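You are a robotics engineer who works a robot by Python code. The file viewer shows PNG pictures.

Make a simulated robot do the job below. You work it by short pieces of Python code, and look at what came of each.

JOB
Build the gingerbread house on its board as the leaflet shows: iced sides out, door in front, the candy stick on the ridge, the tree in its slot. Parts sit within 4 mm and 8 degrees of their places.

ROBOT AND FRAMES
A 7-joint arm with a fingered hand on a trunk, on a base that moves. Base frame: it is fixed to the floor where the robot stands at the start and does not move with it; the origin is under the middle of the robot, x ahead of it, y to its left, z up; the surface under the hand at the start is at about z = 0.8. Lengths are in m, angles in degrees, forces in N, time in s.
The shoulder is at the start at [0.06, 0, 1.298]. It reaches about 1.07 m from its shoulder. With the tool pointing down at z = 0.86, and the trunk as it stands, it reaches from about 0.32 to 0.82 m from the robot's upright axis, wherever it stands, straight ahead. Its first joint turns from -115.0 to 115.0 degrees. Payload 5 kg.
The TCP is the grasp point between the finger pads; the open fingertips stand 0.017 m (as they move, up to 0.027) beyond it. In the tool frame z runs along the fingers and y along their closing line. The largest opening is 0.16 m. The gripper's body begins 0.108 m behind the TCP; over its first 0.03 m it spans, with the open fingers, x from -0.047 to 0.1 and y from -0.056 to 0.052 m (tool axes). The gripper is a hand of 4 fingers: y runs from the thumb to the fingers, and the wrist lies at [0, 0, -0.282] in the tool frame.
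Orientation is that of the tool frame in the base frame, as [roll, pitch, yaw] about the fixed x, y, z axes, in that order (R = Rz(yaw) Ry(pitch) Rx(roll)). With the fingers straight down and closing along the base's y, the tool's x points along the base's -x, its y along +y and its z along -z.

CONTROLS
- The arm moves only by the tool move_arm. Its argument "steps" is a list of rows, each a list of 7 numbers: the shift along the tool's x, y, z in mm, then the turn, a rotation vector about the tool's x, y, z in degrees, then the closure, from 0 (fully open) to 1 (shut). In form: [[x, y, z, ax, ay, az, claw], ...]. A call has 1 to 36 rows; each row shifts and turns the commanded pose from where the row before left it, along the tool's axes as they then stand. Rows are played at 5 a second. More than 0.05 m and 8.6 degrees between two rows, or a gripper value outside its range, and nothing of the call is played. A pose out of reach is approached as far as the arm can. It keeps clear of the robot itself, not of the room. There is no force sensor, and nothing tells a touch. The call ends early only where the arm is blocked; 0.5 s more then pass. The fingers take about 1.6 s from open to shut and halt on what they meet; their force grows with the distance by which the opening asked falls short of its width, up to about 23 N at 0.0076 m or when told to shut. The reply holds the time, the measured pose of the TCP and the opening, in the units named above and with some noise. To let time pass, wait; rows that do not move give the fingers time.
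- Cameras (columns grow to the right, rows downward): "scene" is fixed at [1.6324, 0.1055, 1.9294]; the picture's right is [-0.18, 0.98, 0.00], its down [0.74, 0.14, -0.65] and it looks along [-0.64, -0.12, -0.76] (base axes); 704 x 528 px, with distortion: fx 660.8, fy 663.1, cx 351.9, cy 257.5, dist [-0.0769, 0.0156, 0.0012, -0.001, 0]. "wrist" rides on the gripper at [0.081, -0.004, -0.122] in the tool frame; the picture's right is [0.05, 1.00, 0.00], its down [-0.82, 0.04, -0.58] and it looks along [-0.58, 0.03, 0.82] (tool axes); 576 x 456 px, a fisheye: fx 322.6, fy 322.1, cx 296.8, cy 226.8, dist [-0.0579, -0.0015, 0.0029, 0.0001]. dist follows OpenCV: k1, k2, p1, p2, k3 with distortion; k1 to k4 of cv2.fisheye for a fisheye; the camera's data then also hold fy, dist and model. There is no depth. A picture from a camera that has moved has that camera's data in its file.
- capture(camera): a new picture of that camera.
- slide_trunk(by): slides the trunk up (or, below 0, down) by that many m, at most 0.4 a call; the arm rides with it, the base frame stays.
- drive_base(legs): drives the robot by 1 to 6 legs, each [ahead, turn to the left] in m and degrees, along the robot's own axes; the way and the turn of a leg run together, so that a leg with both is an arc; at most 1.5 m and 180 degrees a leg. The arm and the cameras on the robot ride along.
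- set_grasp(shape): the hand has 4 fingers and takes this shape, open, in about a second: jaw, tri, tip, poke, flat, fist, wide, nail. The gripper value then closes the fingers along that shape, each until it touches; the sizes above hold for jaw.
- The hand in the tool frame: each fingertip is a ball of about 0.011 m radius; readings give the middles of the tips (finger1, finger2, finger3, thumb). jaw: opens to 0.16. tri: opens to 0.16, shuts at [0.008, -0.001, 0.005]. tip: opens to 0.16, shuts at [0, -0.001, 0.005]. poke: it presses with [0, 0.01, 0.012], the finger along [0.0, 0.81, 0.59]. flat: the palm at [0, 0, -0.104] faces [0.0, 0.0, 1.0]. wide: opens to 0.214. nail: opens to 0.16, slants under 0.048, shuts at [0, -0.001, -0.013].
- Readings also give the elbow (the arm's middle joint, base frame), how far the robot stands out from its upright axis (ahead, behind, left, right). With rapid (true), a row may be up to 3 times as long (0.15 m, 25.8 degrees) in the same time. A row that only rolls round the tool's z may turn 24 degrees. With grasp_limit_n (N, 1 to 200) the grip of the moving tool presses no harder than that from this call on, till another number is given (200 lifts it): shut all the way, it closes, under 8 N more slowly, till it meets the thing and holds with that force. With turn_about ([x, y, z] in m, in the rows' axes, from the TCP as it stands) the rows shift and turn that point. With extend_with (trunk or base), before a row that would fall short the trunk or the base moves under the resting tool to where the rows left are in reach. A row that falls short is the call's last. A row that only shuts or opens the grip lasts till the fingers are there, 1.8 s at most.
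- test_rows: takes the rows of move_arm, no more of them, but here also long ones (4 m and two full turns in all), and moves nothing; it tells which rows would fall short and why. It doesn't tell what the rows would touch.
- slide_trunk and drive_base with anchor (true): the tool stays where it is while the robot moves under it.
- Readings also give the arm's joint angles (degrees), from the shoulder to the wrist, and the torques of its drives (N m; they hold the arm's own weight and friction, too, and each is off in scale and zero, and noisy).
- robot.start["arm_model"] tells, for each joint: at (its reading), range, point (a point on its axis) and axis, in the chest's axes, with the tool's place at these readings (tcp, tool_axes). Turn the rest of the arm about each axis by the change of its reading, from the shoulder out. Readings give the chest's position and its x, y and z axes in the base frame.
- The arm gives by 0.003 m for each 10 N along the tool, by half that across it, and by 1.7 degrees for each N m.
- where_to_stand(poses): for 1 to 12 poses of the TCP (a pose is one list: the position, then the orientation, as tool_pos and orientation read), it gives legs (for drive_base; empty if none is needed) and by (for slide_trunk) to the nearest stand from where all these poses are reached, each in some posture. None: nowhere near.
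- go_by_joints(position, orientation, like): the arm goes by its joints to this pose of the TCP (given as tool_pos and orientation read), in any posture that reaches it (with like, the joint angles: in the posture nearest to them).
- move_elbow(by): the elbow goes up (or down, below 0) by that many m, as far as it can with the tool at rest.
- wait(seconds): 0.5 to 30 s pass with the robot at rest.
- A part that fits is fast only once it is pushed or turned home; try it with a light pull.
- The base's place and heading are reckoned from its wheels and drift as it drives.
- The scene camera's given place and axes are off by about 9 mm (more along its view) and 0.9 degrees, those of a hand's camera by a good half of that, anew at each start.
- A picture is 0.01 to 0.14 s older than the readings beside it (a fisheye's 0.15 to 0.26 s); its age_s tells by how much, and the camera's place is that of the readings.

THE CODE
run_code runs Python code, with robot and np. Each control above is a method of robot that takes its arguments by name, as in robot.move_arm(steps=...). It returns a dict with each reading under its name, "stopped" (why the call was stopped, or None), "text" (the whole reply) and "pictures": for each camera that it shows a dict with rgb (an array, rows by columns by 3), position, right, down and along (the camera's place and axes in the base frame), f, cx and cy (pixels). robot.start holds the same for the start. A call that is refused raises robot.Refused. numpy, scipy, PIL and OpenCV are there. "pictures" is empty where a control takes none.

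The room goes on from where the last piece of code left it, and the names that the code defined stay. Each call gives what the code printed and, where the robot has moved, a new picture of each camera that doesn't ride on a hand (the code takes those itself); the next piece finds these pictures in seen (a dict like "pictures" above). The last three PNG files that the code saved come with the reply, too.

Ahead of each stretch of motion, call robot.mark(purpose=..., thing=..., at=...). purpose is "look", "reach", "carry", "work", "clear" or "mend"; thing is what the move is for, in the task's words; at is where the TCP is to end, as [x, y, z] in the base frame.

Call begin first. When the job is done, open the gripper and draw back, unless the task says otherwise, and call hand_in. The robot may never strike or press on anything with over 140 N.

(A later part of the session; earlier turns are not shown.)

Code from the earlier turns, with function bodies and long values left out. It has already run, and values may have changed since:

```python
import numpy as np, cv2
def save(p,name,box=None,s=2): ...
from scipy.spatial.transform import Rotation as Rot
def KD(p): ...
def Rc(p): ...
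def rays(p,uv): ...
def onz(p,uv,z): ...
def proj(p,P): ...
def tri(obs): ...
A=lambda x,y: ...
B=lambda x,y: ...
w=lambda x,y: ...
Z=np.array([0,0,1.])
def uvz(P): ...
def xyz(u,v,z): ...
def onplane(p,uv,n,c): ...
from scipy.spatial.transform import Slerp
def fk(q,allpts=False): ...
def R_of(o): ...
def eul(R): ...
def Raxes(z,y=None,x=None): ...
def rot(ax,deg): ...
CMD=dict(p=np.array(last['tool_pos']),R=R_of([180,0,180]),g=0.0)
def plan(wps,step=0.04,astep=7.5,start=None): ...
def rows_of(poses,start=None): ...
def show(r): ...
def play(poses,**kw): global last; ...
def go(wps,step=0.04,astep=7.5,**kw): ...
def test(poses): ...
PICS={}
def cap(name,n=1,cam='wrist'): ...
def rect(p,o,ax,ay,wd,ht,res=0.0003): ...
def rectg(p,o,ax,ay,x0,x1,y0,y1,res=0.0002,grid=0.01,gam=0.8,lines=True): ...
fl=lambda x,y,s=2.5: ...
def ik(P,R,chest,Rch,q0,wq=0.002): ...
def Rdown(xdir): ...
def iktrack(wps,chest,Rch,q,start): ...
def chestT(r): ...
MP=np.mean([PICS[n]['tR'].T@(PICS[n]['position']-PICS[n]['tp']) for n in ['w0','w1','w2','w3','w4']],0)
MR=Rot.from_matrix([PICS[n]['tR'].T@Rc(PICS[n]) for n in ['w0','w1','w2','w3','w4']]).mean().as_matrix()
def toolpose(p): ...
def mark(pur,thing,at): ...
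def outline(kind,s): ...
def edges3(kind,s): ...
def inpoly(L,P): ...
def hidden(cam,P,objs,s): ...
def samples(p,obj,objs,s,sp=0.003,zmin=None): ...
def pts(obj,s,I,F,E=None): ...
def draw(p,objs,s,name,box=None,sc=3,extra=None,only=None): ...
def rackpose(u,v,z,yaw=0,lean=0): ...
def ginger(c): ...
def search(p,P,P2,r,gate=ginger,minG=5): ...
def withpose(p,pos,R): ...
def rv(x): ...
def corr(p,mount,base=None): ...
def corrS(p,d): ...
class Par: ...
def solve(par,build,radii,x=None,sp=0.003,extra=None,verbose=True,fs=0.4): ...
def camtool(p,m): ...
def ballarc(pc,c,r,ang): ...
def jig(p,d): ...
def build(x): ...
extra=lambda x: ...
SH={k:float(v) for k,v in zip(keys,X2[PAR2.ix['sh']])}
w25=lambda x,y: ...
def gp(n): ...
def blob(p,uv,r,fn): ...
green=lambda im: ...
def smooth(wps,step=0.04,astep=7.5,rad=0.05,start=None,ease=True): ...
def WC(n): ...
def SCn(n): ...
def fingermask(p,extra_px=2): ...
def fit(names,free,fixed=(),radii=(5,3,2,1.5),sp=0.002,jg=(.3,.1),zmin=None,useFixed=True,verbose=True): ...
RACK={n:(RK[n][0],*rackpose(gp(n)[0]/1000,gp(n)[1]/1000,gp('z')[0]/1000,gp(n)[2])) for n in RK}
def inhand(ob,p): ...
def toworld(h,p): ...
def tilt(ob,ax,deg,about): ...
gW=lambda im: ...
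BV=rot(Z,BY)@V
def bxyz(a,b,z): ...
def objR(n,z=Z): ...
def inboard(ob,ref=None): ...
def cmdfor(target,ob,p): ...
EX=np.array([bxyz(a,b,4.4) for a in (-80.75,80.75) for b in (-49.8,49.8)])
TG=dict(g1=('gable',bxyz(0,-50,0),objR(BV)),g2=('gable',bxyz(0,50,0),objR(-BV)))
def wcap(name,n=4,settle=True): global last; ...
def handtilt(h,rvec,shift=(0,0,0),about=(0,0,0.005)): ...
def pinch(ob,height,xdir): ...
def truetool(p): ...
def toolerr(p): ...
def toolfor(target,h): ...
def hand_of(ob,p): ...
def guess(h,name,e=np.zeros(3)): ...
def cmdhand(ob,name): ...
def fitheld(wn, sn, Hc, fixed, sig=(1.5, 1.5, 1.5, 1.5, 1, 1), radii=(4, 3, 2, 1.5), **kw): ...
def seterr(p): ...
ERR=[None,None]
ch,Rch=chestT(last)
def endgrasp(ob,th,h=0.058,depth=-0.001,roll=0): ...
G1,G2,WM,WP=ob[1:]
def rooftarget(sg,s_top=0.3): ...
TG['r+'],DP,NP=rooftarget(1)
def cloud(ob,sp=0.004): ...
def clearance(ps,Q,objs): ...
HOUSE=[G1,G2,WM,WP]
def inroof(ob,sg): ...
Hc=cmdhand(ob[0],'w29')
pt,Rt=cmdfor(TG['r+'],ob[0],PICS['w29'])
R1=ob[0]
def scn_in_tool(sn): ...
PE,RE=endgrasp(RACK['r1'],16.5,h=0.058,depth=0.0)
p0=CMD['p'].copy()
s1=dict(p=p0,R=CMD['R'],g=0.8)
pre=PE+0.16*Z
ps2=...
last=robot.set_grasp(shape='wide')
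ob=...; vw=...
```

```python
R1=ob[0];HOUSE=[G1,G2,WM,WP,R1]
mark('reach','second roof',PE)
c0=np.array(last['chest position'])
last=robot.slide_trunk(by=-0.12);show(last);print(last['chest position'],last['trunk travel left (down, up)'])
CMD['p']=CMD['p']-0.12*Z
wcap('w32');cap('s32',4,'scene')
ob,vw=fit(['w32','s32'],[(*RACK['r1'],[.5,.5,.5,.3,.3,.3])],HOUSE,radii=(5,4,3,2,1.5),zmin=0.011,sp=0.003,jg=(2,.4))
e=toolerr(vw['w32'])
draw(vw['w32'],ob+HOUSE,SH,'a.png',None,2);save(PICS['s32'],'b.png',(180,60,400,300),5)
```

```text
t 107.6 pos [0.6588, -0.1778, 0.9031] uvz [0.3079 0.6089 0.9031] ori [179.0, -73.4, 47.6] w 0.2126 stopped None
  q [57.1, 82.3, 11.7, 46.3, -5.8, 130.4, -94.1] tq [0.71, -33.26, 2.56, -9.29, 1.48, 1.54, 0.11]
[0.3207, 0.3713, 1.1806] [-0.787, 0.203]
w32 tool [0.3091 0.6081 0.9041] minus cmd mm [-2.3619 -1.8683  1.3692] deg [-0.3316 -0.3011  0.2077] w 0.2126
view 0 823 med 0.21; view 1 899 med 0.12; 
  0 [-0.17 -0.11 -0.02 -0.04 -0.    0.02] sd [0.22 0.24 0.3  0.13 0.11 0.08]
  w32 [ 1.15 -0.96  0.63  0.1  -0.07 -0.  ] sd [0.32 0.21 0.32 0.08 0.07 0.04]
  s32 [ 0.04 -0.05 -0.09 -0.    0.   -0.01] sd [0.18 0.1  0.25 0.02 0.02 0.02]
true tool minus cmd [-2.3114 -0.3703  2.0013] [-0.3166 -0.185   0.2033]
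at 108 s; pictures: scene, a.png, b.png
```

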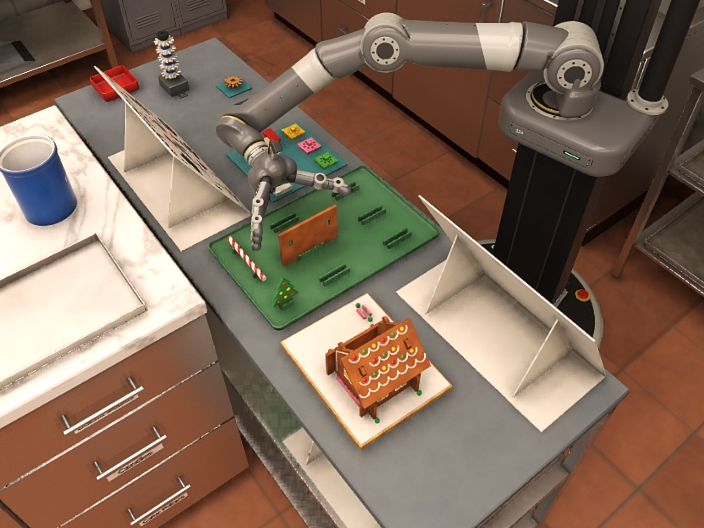

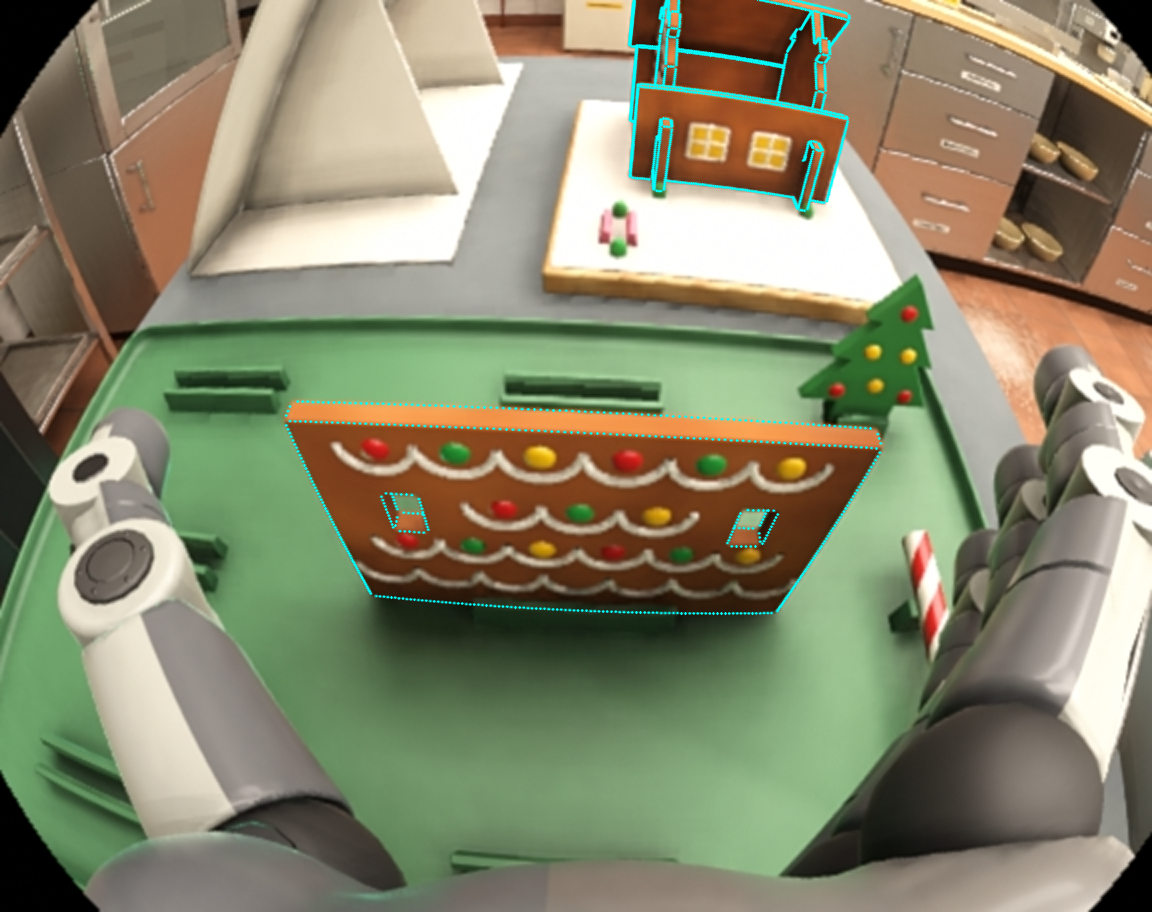

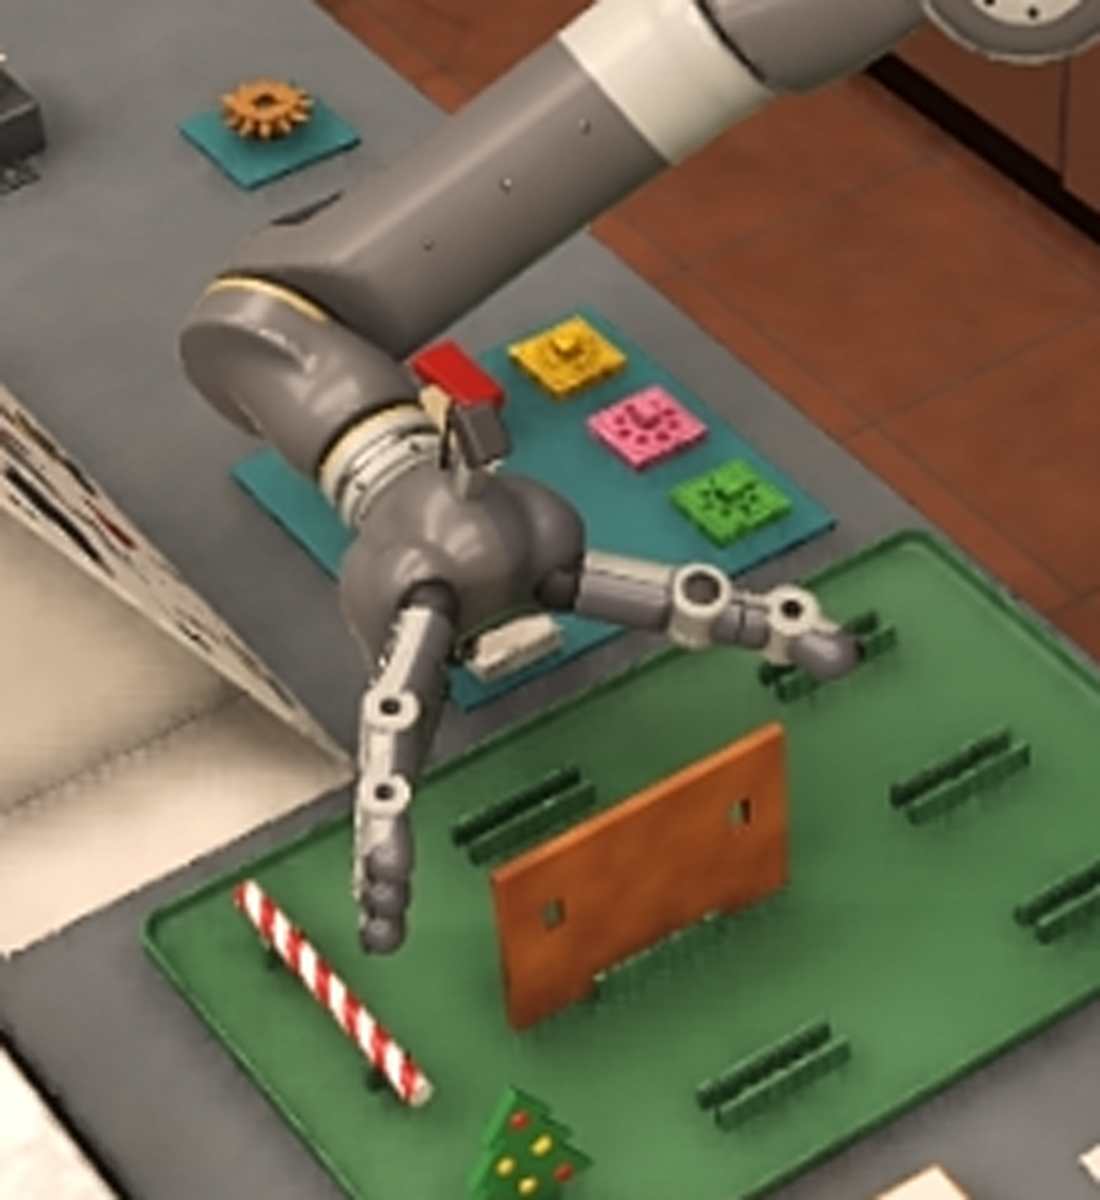

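```python
RF=ob[0];PE,RE=endgrasp(RF,16.5,h=0.058,depth=0.0);seterr(vw['w32'])
pc_=PE-ERR[0]*[1,1,0.6];Rc_=ERR[1].T@RE
go([(pc_+0.03*Z,Rc_,0.2,0.012),(pc_+0.006*Z,Rc_,0.2,0.012),(pc_,Rc_,0.2)])
wcap('w33');cap('s33',4,'scene');print(last['fingertips'])
p=PICS['w33'];tp,tR=p['cp']+ERR[0],ERR[1]@p['cR'];q=withpose(p,tp+tR@MP,tR@MR);p.update({k:q[k] for k in ('position','right','down','along')})
ob,vw=fit(['w33','s33'],[(*RF,[.3,.3,.3,.3,.2,.2])],HOUSE,radii=(4,3,2,1.5),zmin=0.011,sp=0.003,jg=(1.5,.3))
toolerr(vw['w33']);h=hand_of(ob[0],vw['w33'])
def tips_on(h,tips):
    print('tips in the roof frame (along, through, height) mm');print(((np.array(tips)-h[1])@h[2]*1000).round(1))
tips_on(h,last['fingertips'])
draw(vw['w33'],ob+HOUSE,SH,'a.png',None,2.5);save(PICS['s33'],'b.png',(180,80,400,300),5)
```

```text
t 109.4 pos [0.6603, -0.1748, 0.8631] uvz [0.3112 0.608  0.8631] ori [-179.7, -73.6, 46.4] w 0.1761 stopped None
  q [56.5, 88.4, 11.9, 40.4, -6.8, 131.1, -94.5] tq [0.06, -33.18, 2.43, -8.53, 1.5, 1.5, 0.14]
  err mm [-3.2369 -0.4126  1.6261] deg [-0.188  -0.1414  0.1875]
w33 tool [0.3126 0.6096 0.8629] minus cmd mm [-1.0807 -0.5823  1.4353] deg [-0.1444  0.0995  0.2589] w 0.169
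[[0.0304, 0.0941, 0.0041], [0.0003, 0.0944, 0.0037], [-0.0294, 0.0958, 0.0031], [-0.0004, -0.0916, 0.0042]]
view 0 597 med 0.24; view 1 888 med 0.16; 
  0 [ 0.73 -0.05 -0.32  0.05 -0.08 -0.13] sd [0.22 0.2  0.23 0.13 0.11 0.1 ]
  w33 [-0.8   1.14 -0.18  0.03 -0.2   0.01] sd [0.25 0.21 0.25 0.1  0.07 0.04]
  s33 [ 0.01  0.01  0.03 -0.    0.01 -0.02] sd [0.18 0.1  0.24 0.02 0.02 0.02]
true tool minus cmd [-1.9973 -1.732   1.8192] [-0.4423 -0.0285  0.2113]
tips in the roof frame (along, through, height) mm
[[ 93.2  10.1  87. ]
 [ 93.5   1.2  58.3]
 [ 95.   -7.8  29.9]
 [-92.5   1.   57.3]]
at 110 s; pictures: scene, a.png, b.png
```

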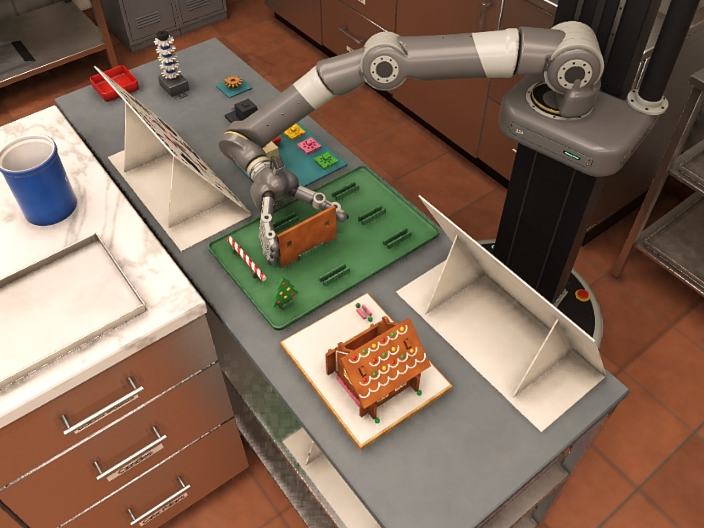

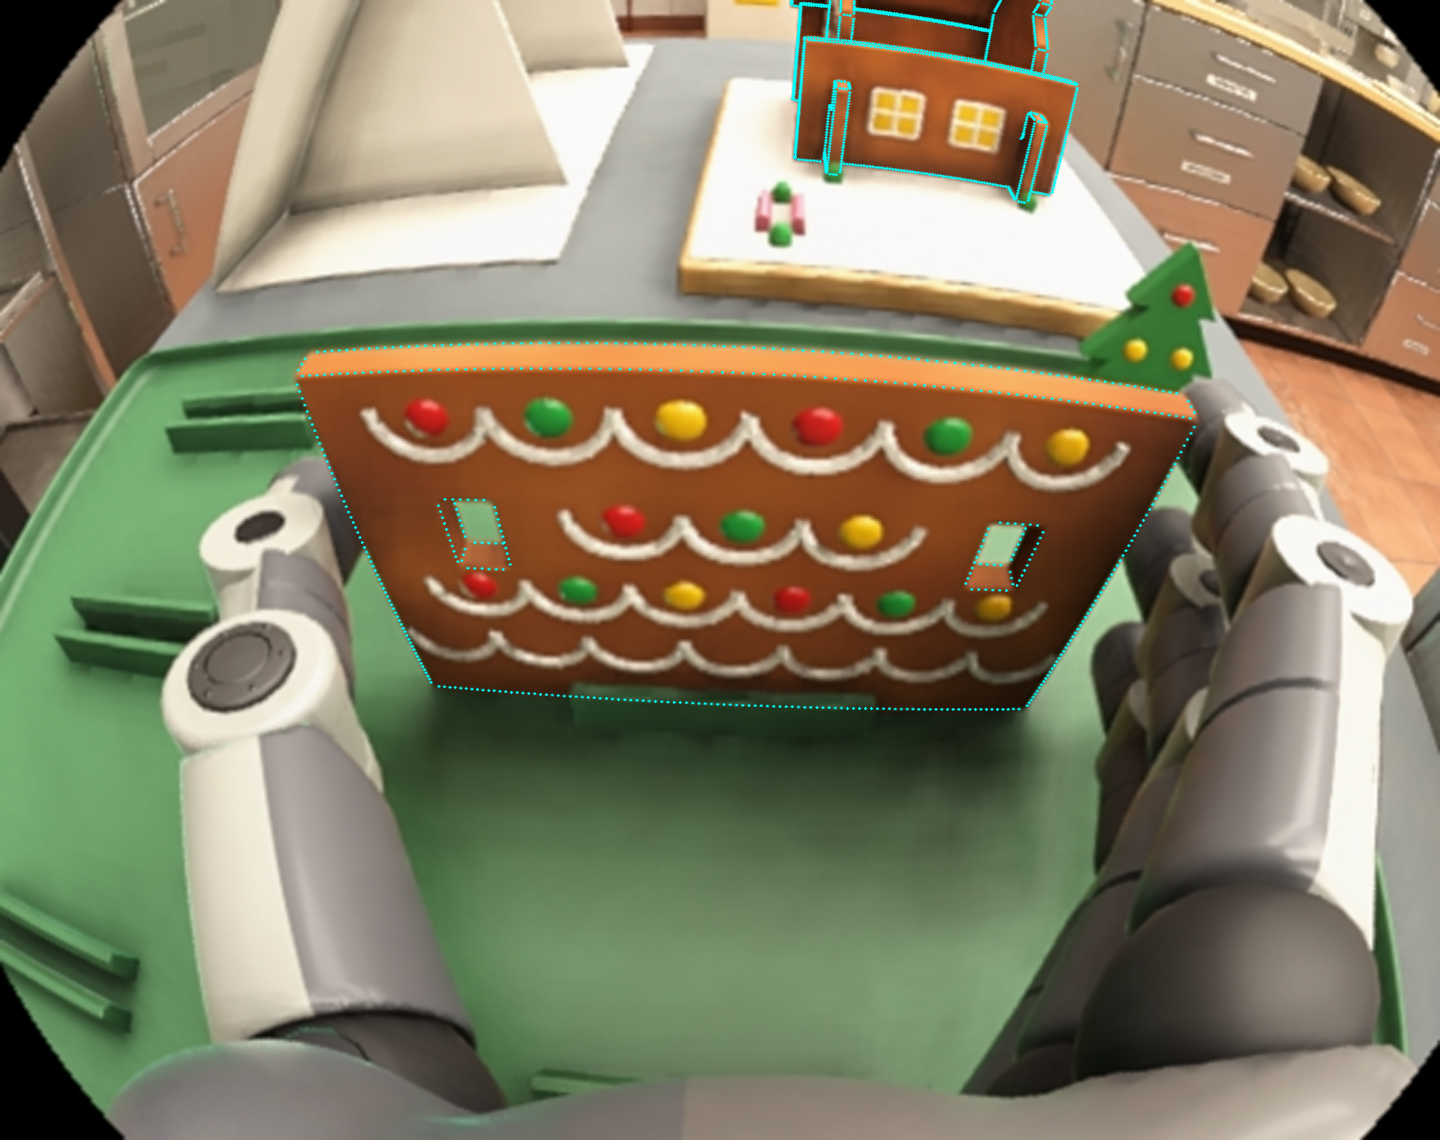

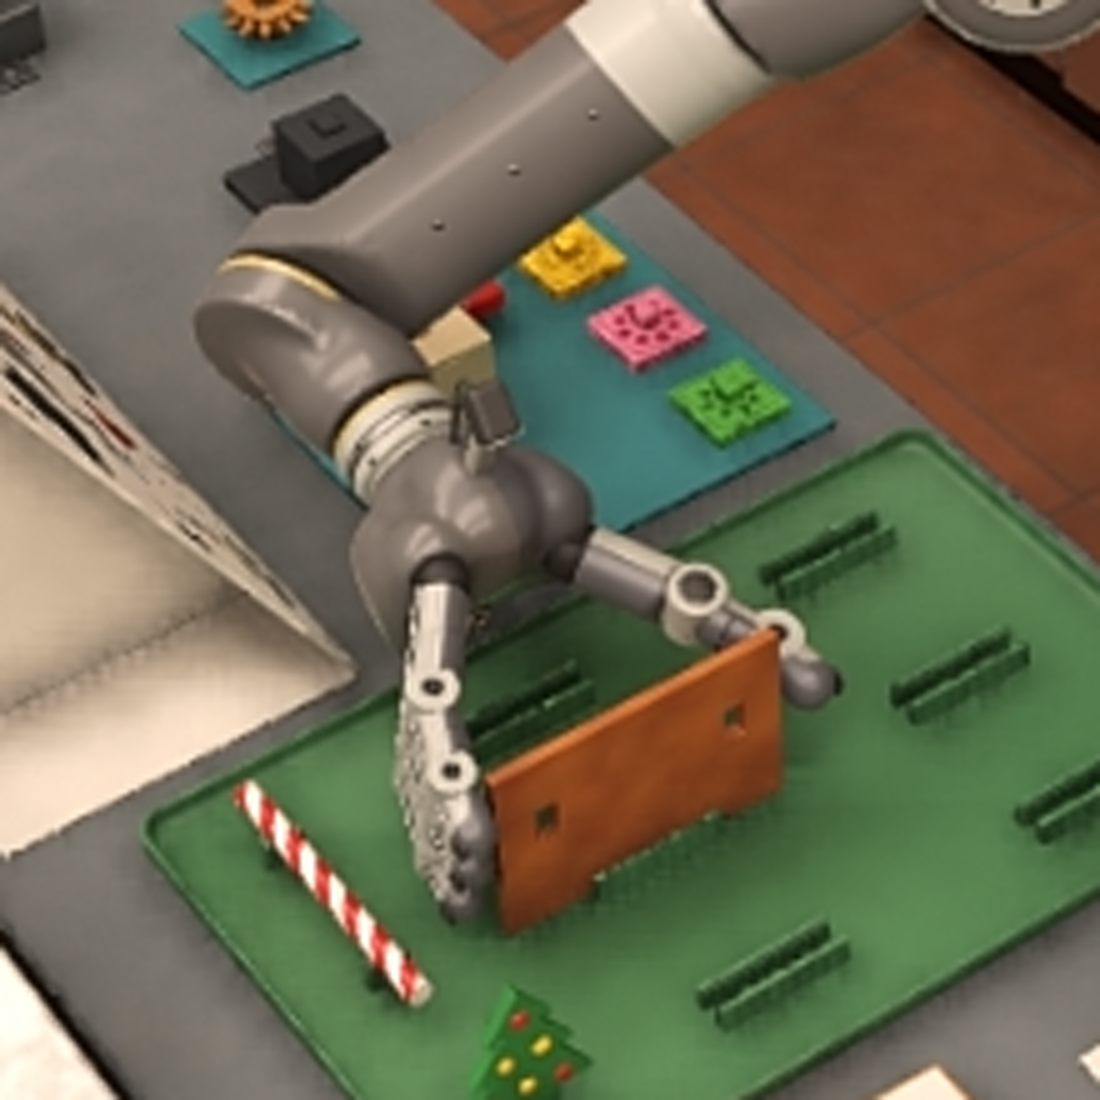

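```python
RF=ob[0];seterr(vw['w33'])
go([(None,None,1.0)],grasp_limit_n=6)
wcap('w34');cap('s34',4,'scene');print(last['fingertips'])
def prep(wn):
    p=PICS[wn];tp,tR=p['cp']+ERR[0],ERR[1]@p['cR'];q=withpose(p,tp+tR@MP,tR@MR);p.update({k:q[k] for k in ('position','right','down','along')})
prep('w34')
ob,vw=fit(['w34','s34'],[(*RF,[2,2,1,3,1,1])],HOUSE,radii=(5,4,3,2,1.5),zmin=0.011,sp=0.003,jg=(1.,.2))
h=hand_of(ob[0],vw['w34']);tips_on(h,last['fingertips'])
draw(vw['w34'],ob+HOUSE,SH,'a.png',None,2.5);draw(vw['s34'],ob,SH,'b.png',(240,160,370,290),7)
```

```text
t 111.5 pos [0.6602, -0.1749, 0.8629] uvz [0.311  0.608  0.8629] ori [-179.4, -73.6, 46.2] w 0.1492 stopped None
  q [56.4, 88.4, 11.8, 40.3, -6.8, 131.1, -94.4] tq [-0.18, -33.0, 2.36, -9.22, 1.48, 1.77, 0.04]
  err mm [-3.3369 -0.5126  1.4261] deg [-0.1293 -0.0804  0.2754]
w34 tool [0.3125 0.6096 0.8629] minus cmd mm [-1.1351 -0.6225  1.3865] deg [-0.0985  0.073   0.3144] w 0.1492
[[0.0299, 0.0827, 0.0063], [-0.0003, 0.0844, 0.0068], [-0.0301, 0.0849, 0.0069], [0.0004, -0.0872, 0.0044]]
view 0 603 med 0.22; view 1 873 med 0.13; 
  0 [-1.45 -1.36 -0.42  1.04 -0.12 -0.85] sd [0.27 0.3  0.37 0.14 0.12 0.1 ]
  w34 [ 0.21 -0.63 -0.53  0.02 -0.05  0.15] sd [0.36 0.23 0.38 0.1  0.08 0.05]
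  s34 [ 0.07 -0.07 -0.06 -0.    0.   -0.01] sd [0.18 0.1  0.25 0.02 0.02 0.02]
tips in the roof frame (along, through, height) mm
[[ 83.6  15.1  85.4]
 [ 85.5   6.6  56.4]
 [ 86.1  -2.2  28. ]
 [-86.1   1.1  58. ]]
at 112 s; pictures: scene, a.png, b.png
```

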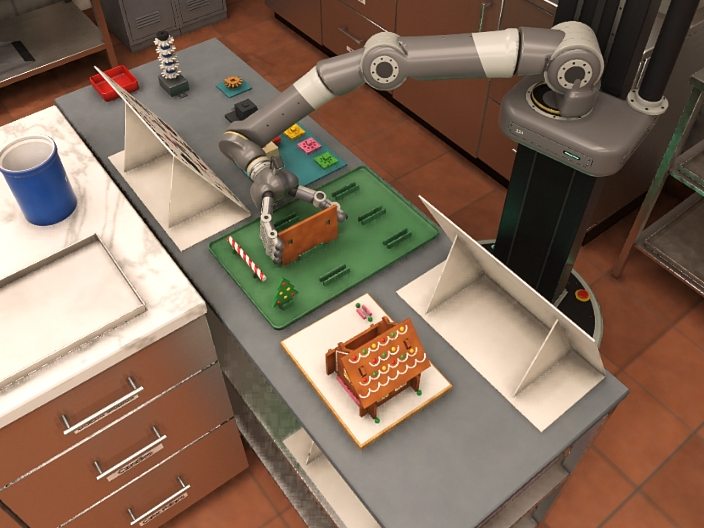

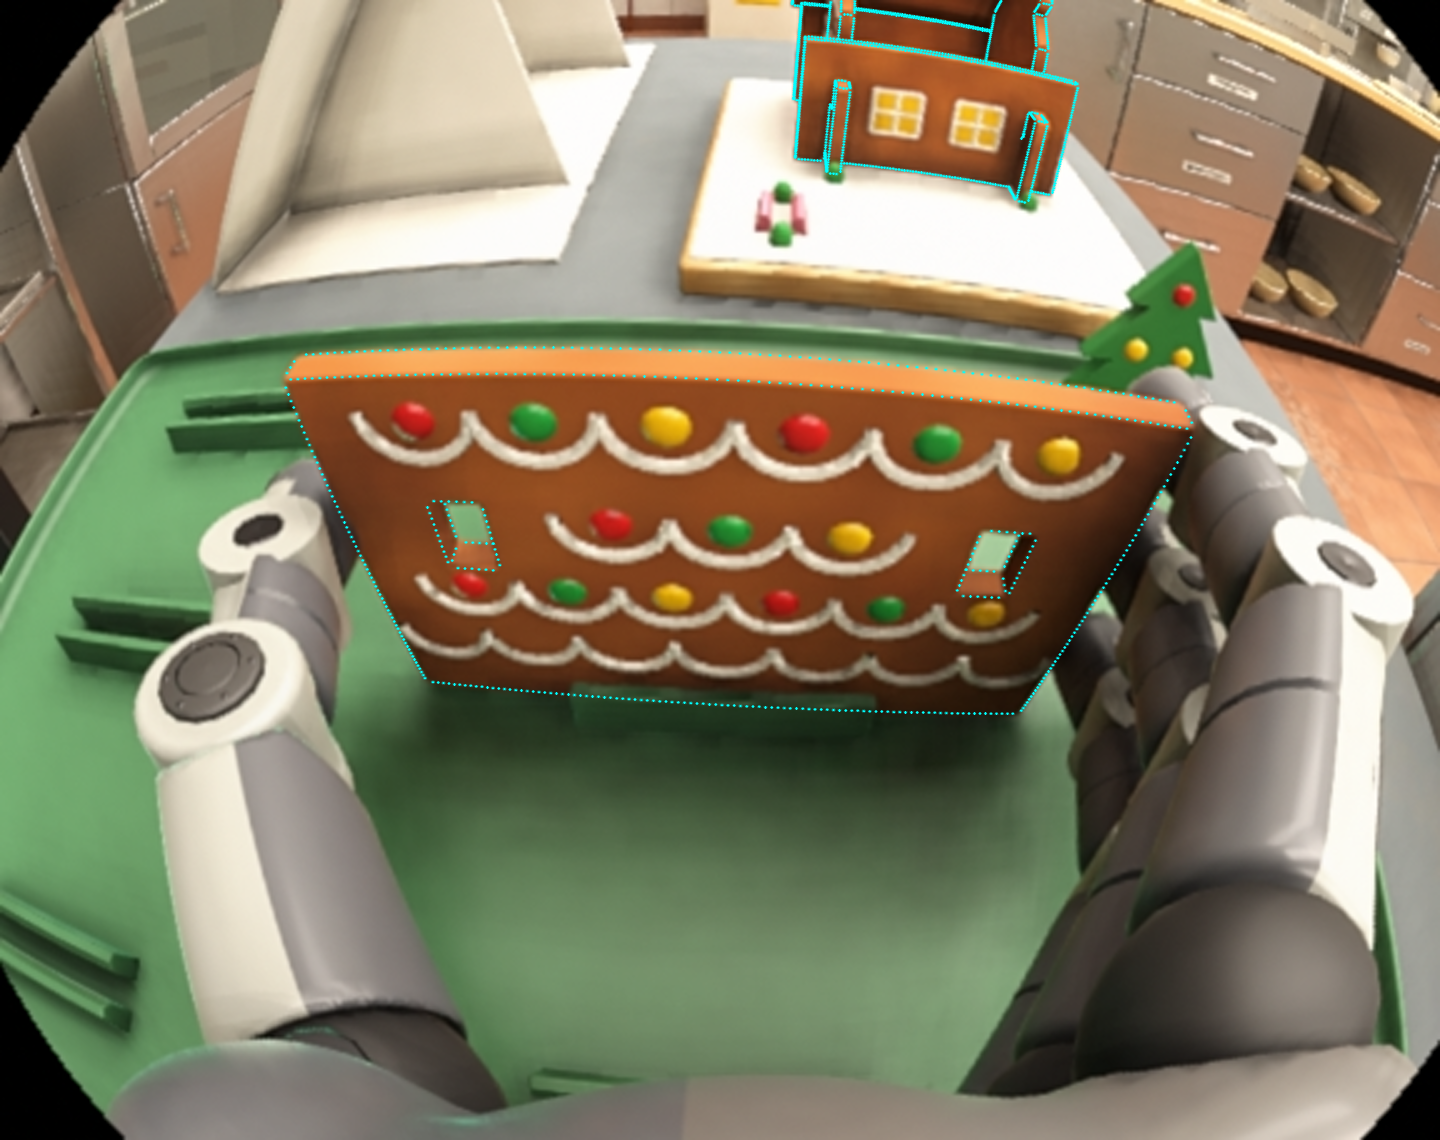

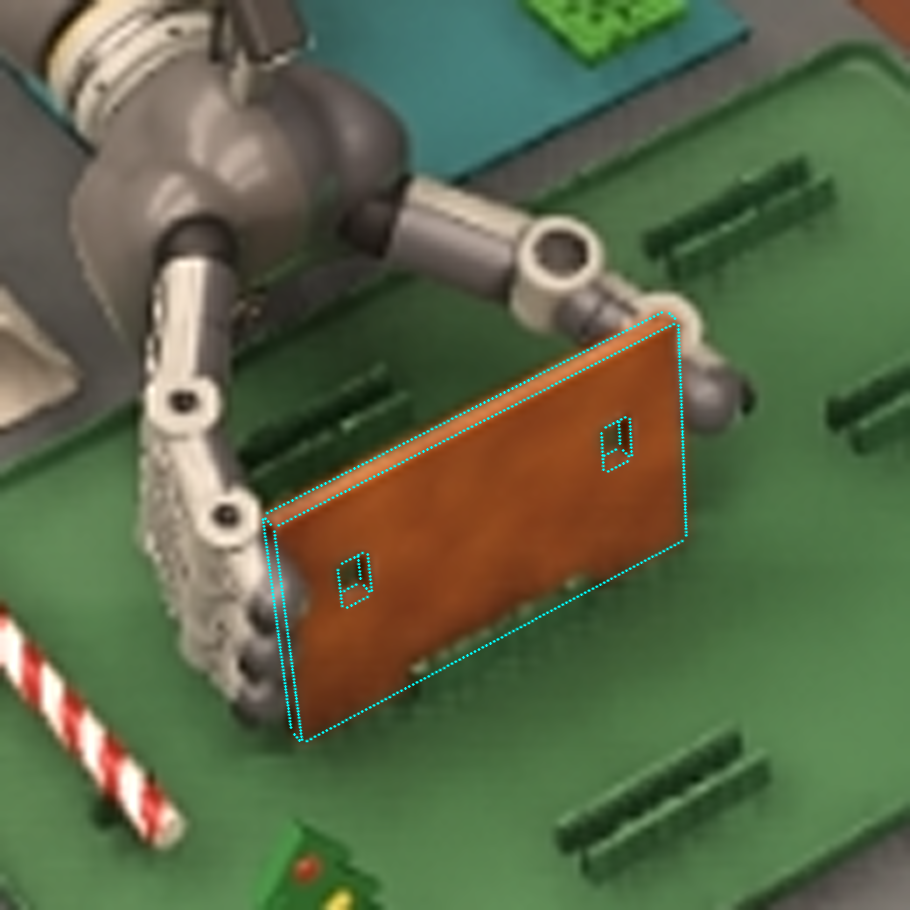

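```python
Hc=cmdhand(ob[0],'w34');h0=h;seterr(vw['w34'])
TG['r-'],DM,NM=rooftarget(-1,1.0)
pt,Rt=cmdfor(TG['r-'],ob[0],PICS['w34']);print(uvz(pt),uvz(Rt[:,2]))
mark('carry','second roof',pt)
go([(CMD['p']+0.006*Z,None,1,0.006),(CMD['p']+0.022*Z,None,1,0.008)])
wcap('w35');cap('s35',4,'scene');print(last['fingertips'])
ob,vw=fitheld('w35','s35',Hc,HOUSE,sig=(2,2,2,3,1.5,1.5),radii=(5,4,3,2,1.5),sp=0.003)
h=hand_of(ob[0],vw['w35']);tips_on(h,last['fingertips']);print((h[1]-h0[1])*1000,np.degrees(Rot.from_matrix(h[2]@h0[2].T).as_rotvec()))
draw(vw['w35'],ob+HOUSE,SH,'a.png',None,2)
```

```text
[0.6321 0.7139 0.9226] [ 0.4631  0.0122 -0.8862]
t 113.1 pos [0.6628, -0.1755, 0.8841] uvz [0.3123 0.6104 0.8841] ori [-179.5, -73.7, 46.2] w 0.1492 stopped None
  q [56.8, 85.1, 12.0, 43.8, -6.2, 130.4, -93.9] tq [0.74, -33.14, 3.08, -8.56, 1.61, 1.71, 0.14]
  err mm [-0.7369 -1.1126  0.6261] deg [-0.0769 -0.1699  0.1793]
w35 tool [0.3128 0.6086 0.8861] minus cmd mm [-0.8481 -1.5628  2.6491] deg [-0.198   0.0439  0.2416] w 0.1493
[[0.0299, 0.0827, 0.0063], [-0.0003, 0.0844, 0.0068], [-0.0301, 0.0849, 0.0069], [0.0004, -0.0872, 0.0044]]
view 0 783 med 0.22; view 1 983 med 0.12; 
  0 [ 0.65  0.41 -0.1   0.23 -0.1  -0.17] sd [0.27 0.29 0.36 0.1  0.1  0.08]
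  w35 [ 0.63 -0.22  0.11  0.07 -0.   -0.08] sd [0.35 0.23 0.37 0.08 0.08 0.04]
  s35 [-0.04 -0.04 -0.07 -0.    0.   -0.01] sd [0.18 0.1  0.25 0.02 0.02 0.02]
tips in the roof frame (along, through, height) mm
[[ 83.6  15.3  85.4]
 [ 85.4   6.7  56.4]
 [ 86.   -2.2  28. ]
 [-86.1   0.9  58.4]]
[-0.1095  0.1732  0.322 ] [-0.1263  0.1806 -0.1141]
at 114 s; pictures: scene, a.png
```

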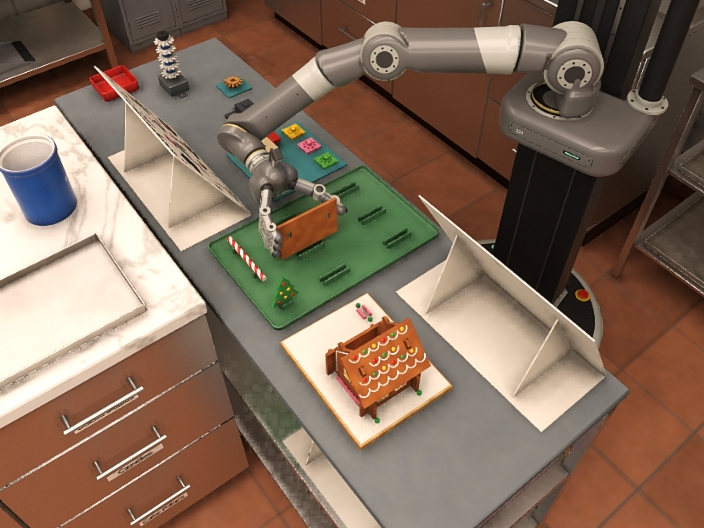

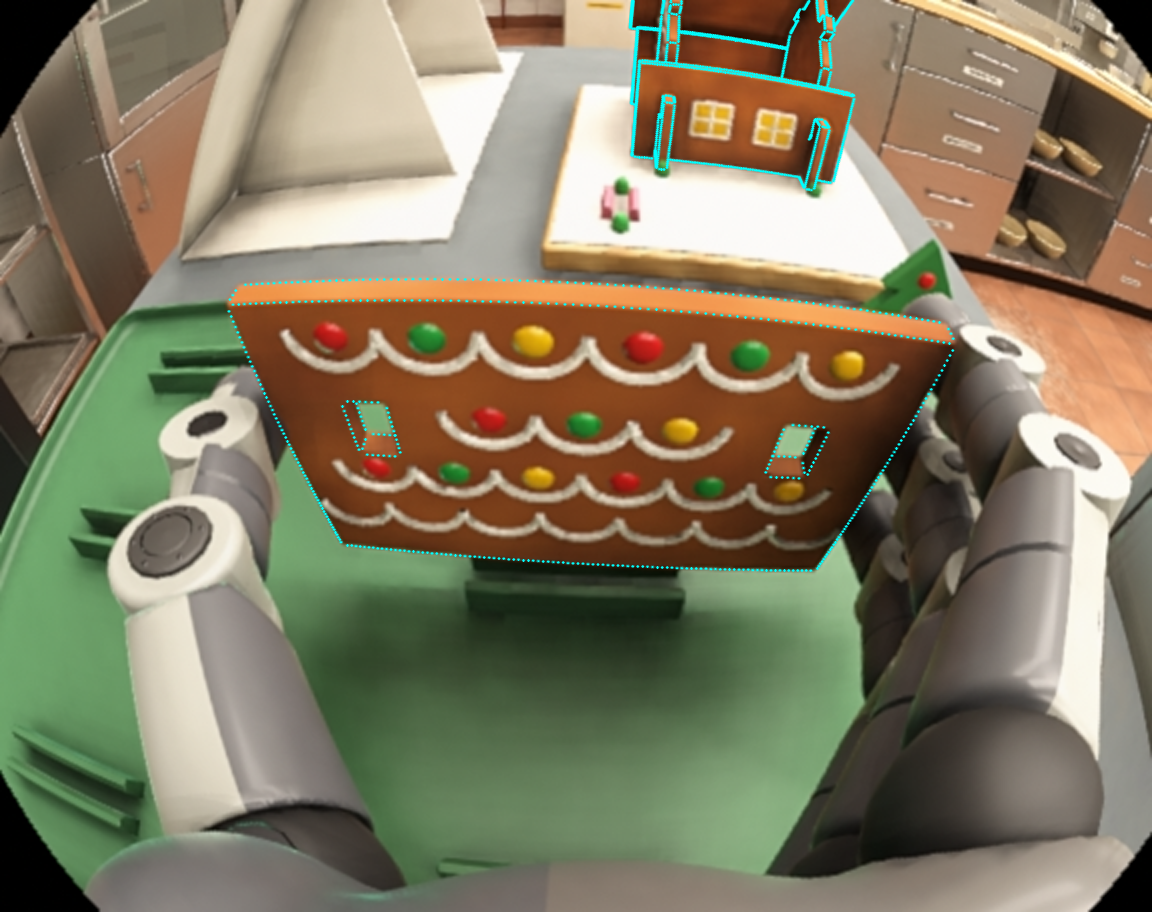

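```python
Hc=cmdhand(ob[0],'w35');seterr(vw['w35']);Hh=h
pt,Rt=toolfor(TG['r-'],Hh);pt=pt-xyz(-.0008,0,.0005)
SL=Slerp([0,1],Rot.from_matrix([CMD['R'],Rt]))
ps=smooth([(xyz(.325,.63,.985),SL(0.3).as_matrix(),1),(xyz(.46,.705,1.0),SL(0.75).as_matrix(),1),(pt+0.07*NM,Rt,1),(pt+0.024*NM,Rt,1)],rad=0.025,step=0.026,astep=5)
print(clearance(ps,cloud(Hh),HOUSE));test(ps)
play(ps)
wcap('w36');cap('s36',4,'scene');print(last['fingertips'])
ERR[:]=[xyz(-.0008,0,.0005),np.eye(3)];R_=CMD['R']
Hg=('roof',Hh[1]+R_.T@ERR[0],Hh[2])
ob,vw=fitheld('w36','s36',Hg,HOUSE,sig=(2,2,2,2,1.5,1.5),radii=(6,5,4,3,2,1.5));print(inroof(ob[0],-1));toolerr(vw['w36'])
h=hand_of(ob[0],vw['w36']);tips_on(h,last['fingertips'])
draw(vw['w36'],ob+HOUSE,SH,'a.png',None,2.5,extra=EX);draw(vw['s36'],ob+HOUSE,SH,'b.png',(290,280,450,440),7,extra=EX)
```

```text
[275 274 276 279 273 258 240 222 205 185 163 140 116  93  71  48  23  11]
every row is in reach
fingertips at the last pose, as now bent (base frame): [[1.018, -0.055, 0.95], [1.0, -0.075, 0.935], [0.981, -0.093, 0.921], [0.877, 0.045, 0.94]]
t 117.6 pos [0.9374, -0.0165, 0.941] uvz [0.6141 0.7084 0.941 ] ori [-178.6, -27.4, 44.8] w 0.1491 stopped None
  q [12.8, 50.2, -2.0, 76.6, 15.2, 69.3, -37.4] tq [0.28, -29.74, -0.03, -11.16, 1.05, 0.4, 0.11]
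  err mm [-3.3354  1.2883 -0.8634] deg [0.1343 0.1819 0.0982]
w36 tool [0.6126 0.7105 0.9422] minus cmd mm [-2.7469 -1.2371  0.3377] deg [ 0.0722 -0.1738  0.162 ] w 0.1491
[[0.0299, 0.0827, 0.0063], [-0.0003, 0.0844, 0.0068], [-0.0301, 0.0849, 0.0069], [0.0004, -0.0872, 0.0044]]
view 0 856 med 0.22; view 1 1373 med 0.18; 
  0 [-1.79 -0.76 -2.02  0.05  0.08  0.39] sd [0.11 0.1  0.09 0.06 0.08 0.09]
  w36 [-2.54 -0.29 -0.59  0.46 -0.21  0.17] sd [0.07 0.07 0.11 0.06 0.06 0.05]
  s36 [-0.04 -0.12 -0.01  0.01 -0.01 -0.01] sd [0.17 0.09 0.24 0.02 0.02 0.02]
holes off (down-slope, along ridge, out) [ 3.  -1.8 25.1] [ 3.1 -1.8 24.4] turn [-0.39  0.05 -0.08]
true tool minus cmd [-2.7249 -1.6905 -0.0898] [0.1508 0.4782 0.174 ]
tips in the roof frame (along, through, height) mm
[[ 83.8  14.6  85.8]
 [ 85.6   6.2  56.7]
 [ 86.2  -2.5  28.2]
 [-85.9   0.9  58.5]]
at 118 s; pictures: scene, a.png, b.png
```

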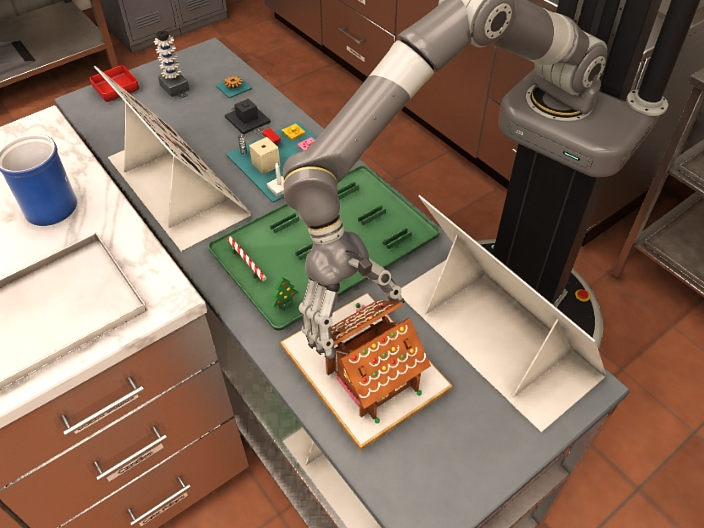

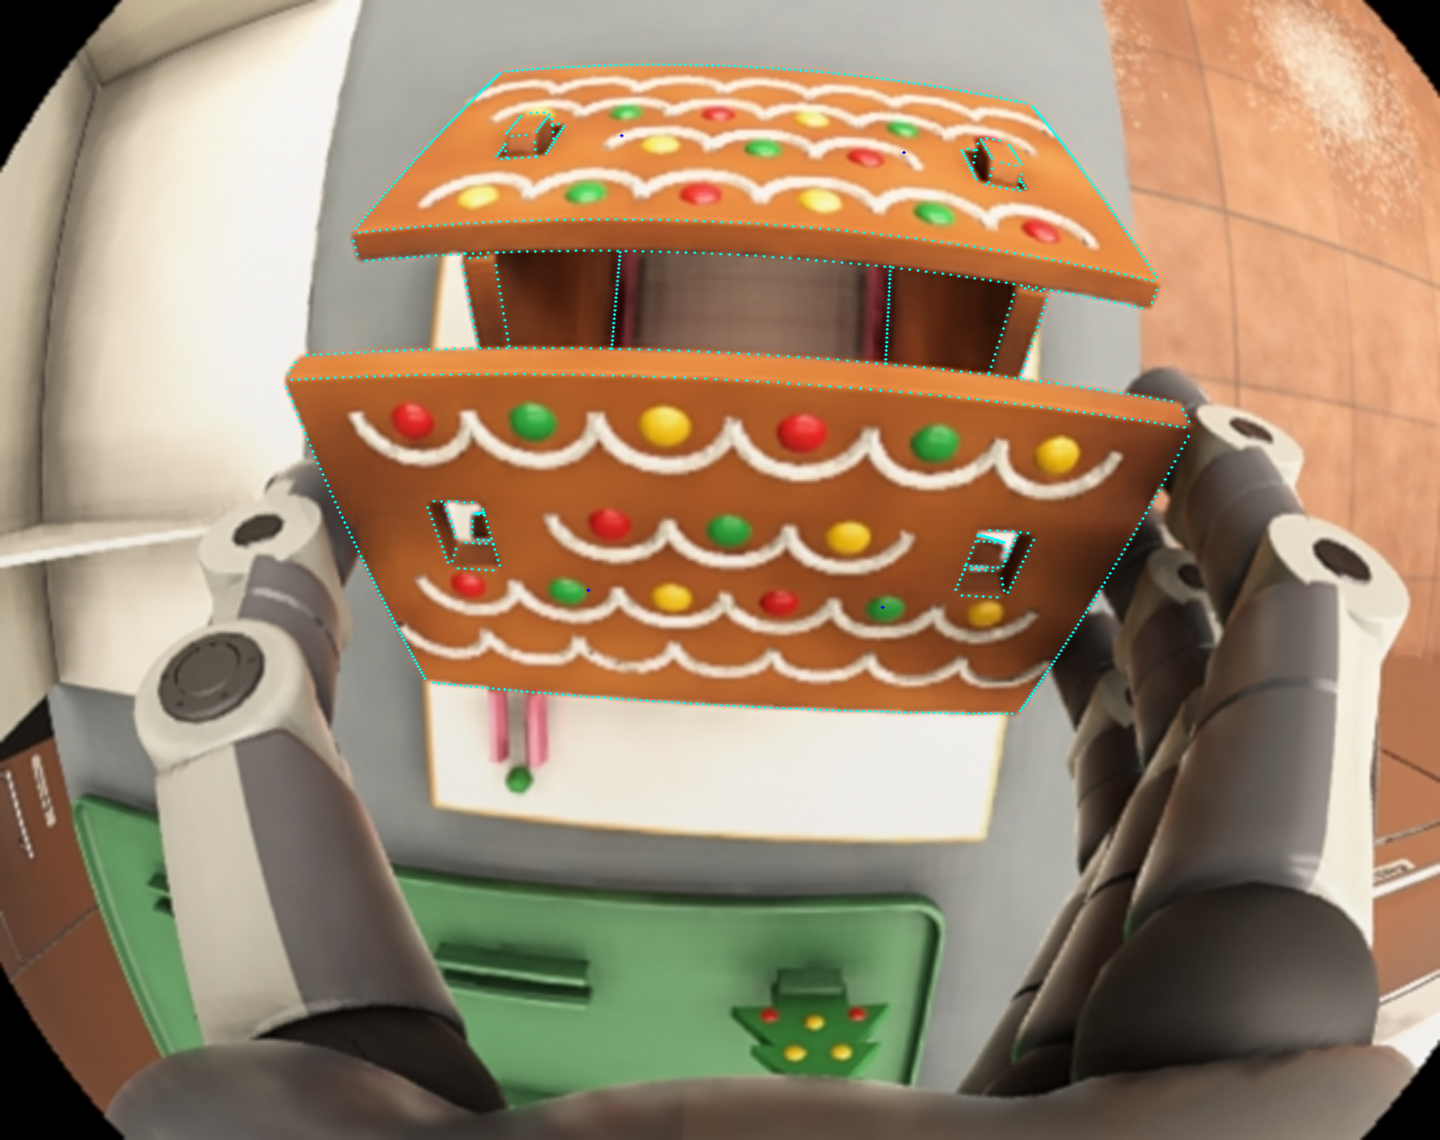

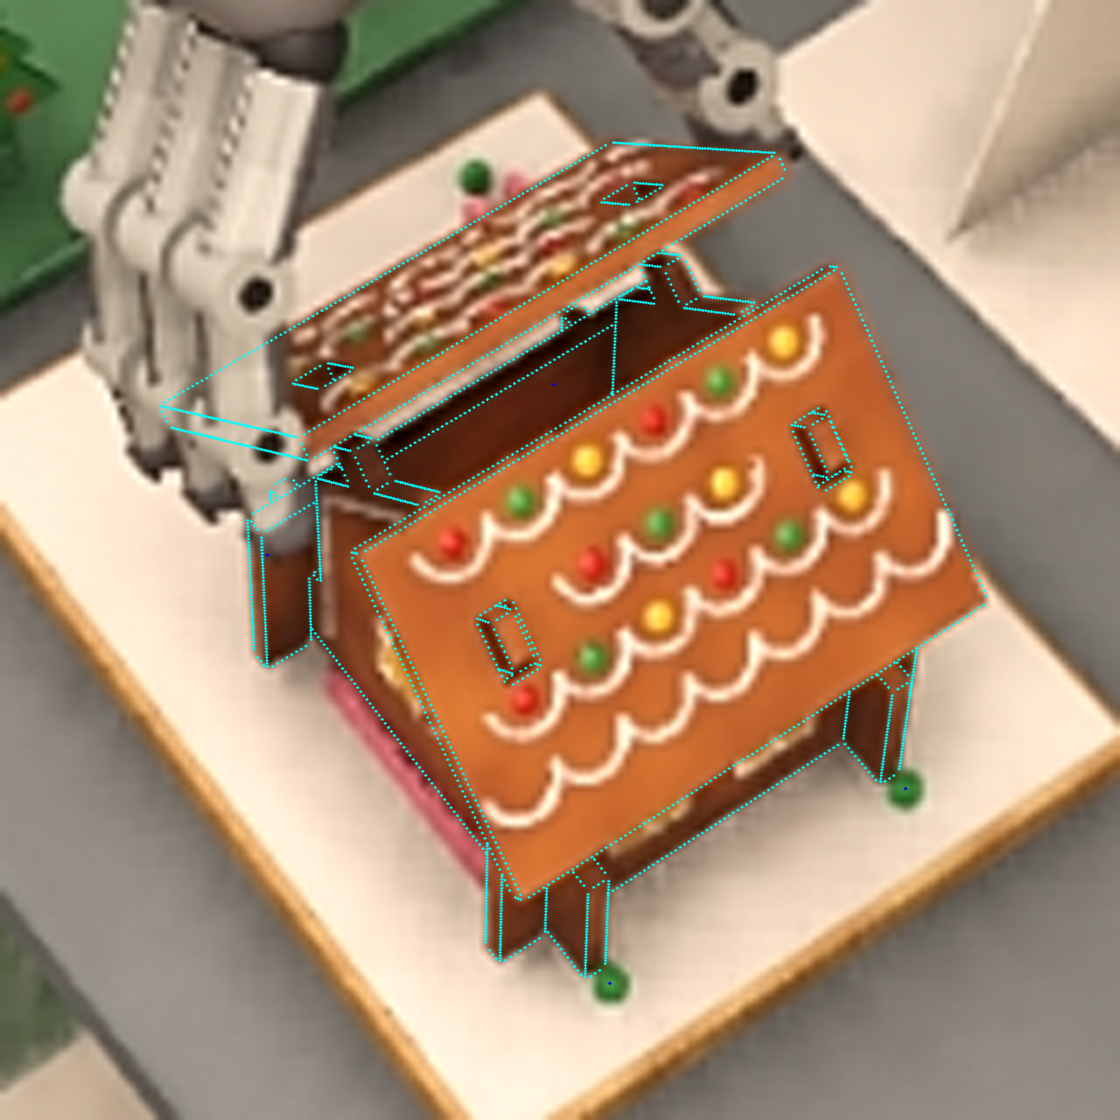

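```python
TG['r-'],DM,NM=rooftarget(-1,0.4);TG['r-']=('roof',TG['r-'][1]-0.0002*BV,TG['r-'][2])
Hc=cmdhand(ob[0],'w36');seterr(vw['w36']);pt,Rt=cmdfor(TG['r-'],ob[0],PICS['w36'])
go([(pt+0.015*NM,Rt,1,0.005)])
wcap('w37');cap('s37',4,'scene')
ob,vw=fitheld('w37','s37',Hc,HOUSE);print(inroof(ob[0],-1))
draw(vw['w37'],ob+HOUSE,SH,'a.png',(90,10,510,310),3.3);draw(vw['s37'],ob+HOUSE,SH,'b.png',(290,280,450,440),7,extra=EX)
```

```text
t 119.0 pos [0.9458, -0.0133, 0.9366] uvz [0.6221 0.7125 0.9366] ori [-178.8, -27.4, 44.9] w 0.1491 stopped None
  q [12.1, 50.9, -1.9, 75.9, 15.5, 68.7, -36.7] tq [0.65, -30.17, -0.16, -10.46, 1.02, 0.44, 0.13]
  err mm [-2.2665 -0.5377 -0.2236] deg [0.2785 0.2503 0.3274]
w37 tool [0.6217 0.7124 0.9371] minus cmd mm [-2.2788 -1.4637  0.2842] deg [ 0.4324 -0.1269  0.3111] w 0.1491
view 0 818 med 0.21; view 1 1194 med 0.18; 
  0 [ 0.11 -0.08  0.24  0.16 -0.    0.27] sd [0.1  0.1  0.09 0.06 0.08 0.09]
  w37 [ 0.18 -0.05  0.19  0.25  0.1   0.19] sd [0.07 0.07 0.11 0.06 0.06 0.04]
  s37 [-0.05 -0.14  0.01  0.01 -0.01 -0.  ] sd [0.17 0.1  0.25 0.02 0.02 0.02]
holes off (down-slope, along ridge, out) [ 0.2 -0.1 15.3] [ 0.2 -0.1 14.9] turn [-0.27  0.16  0.  ]
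at 120 s; pictures: scene, a.png, b.png
```

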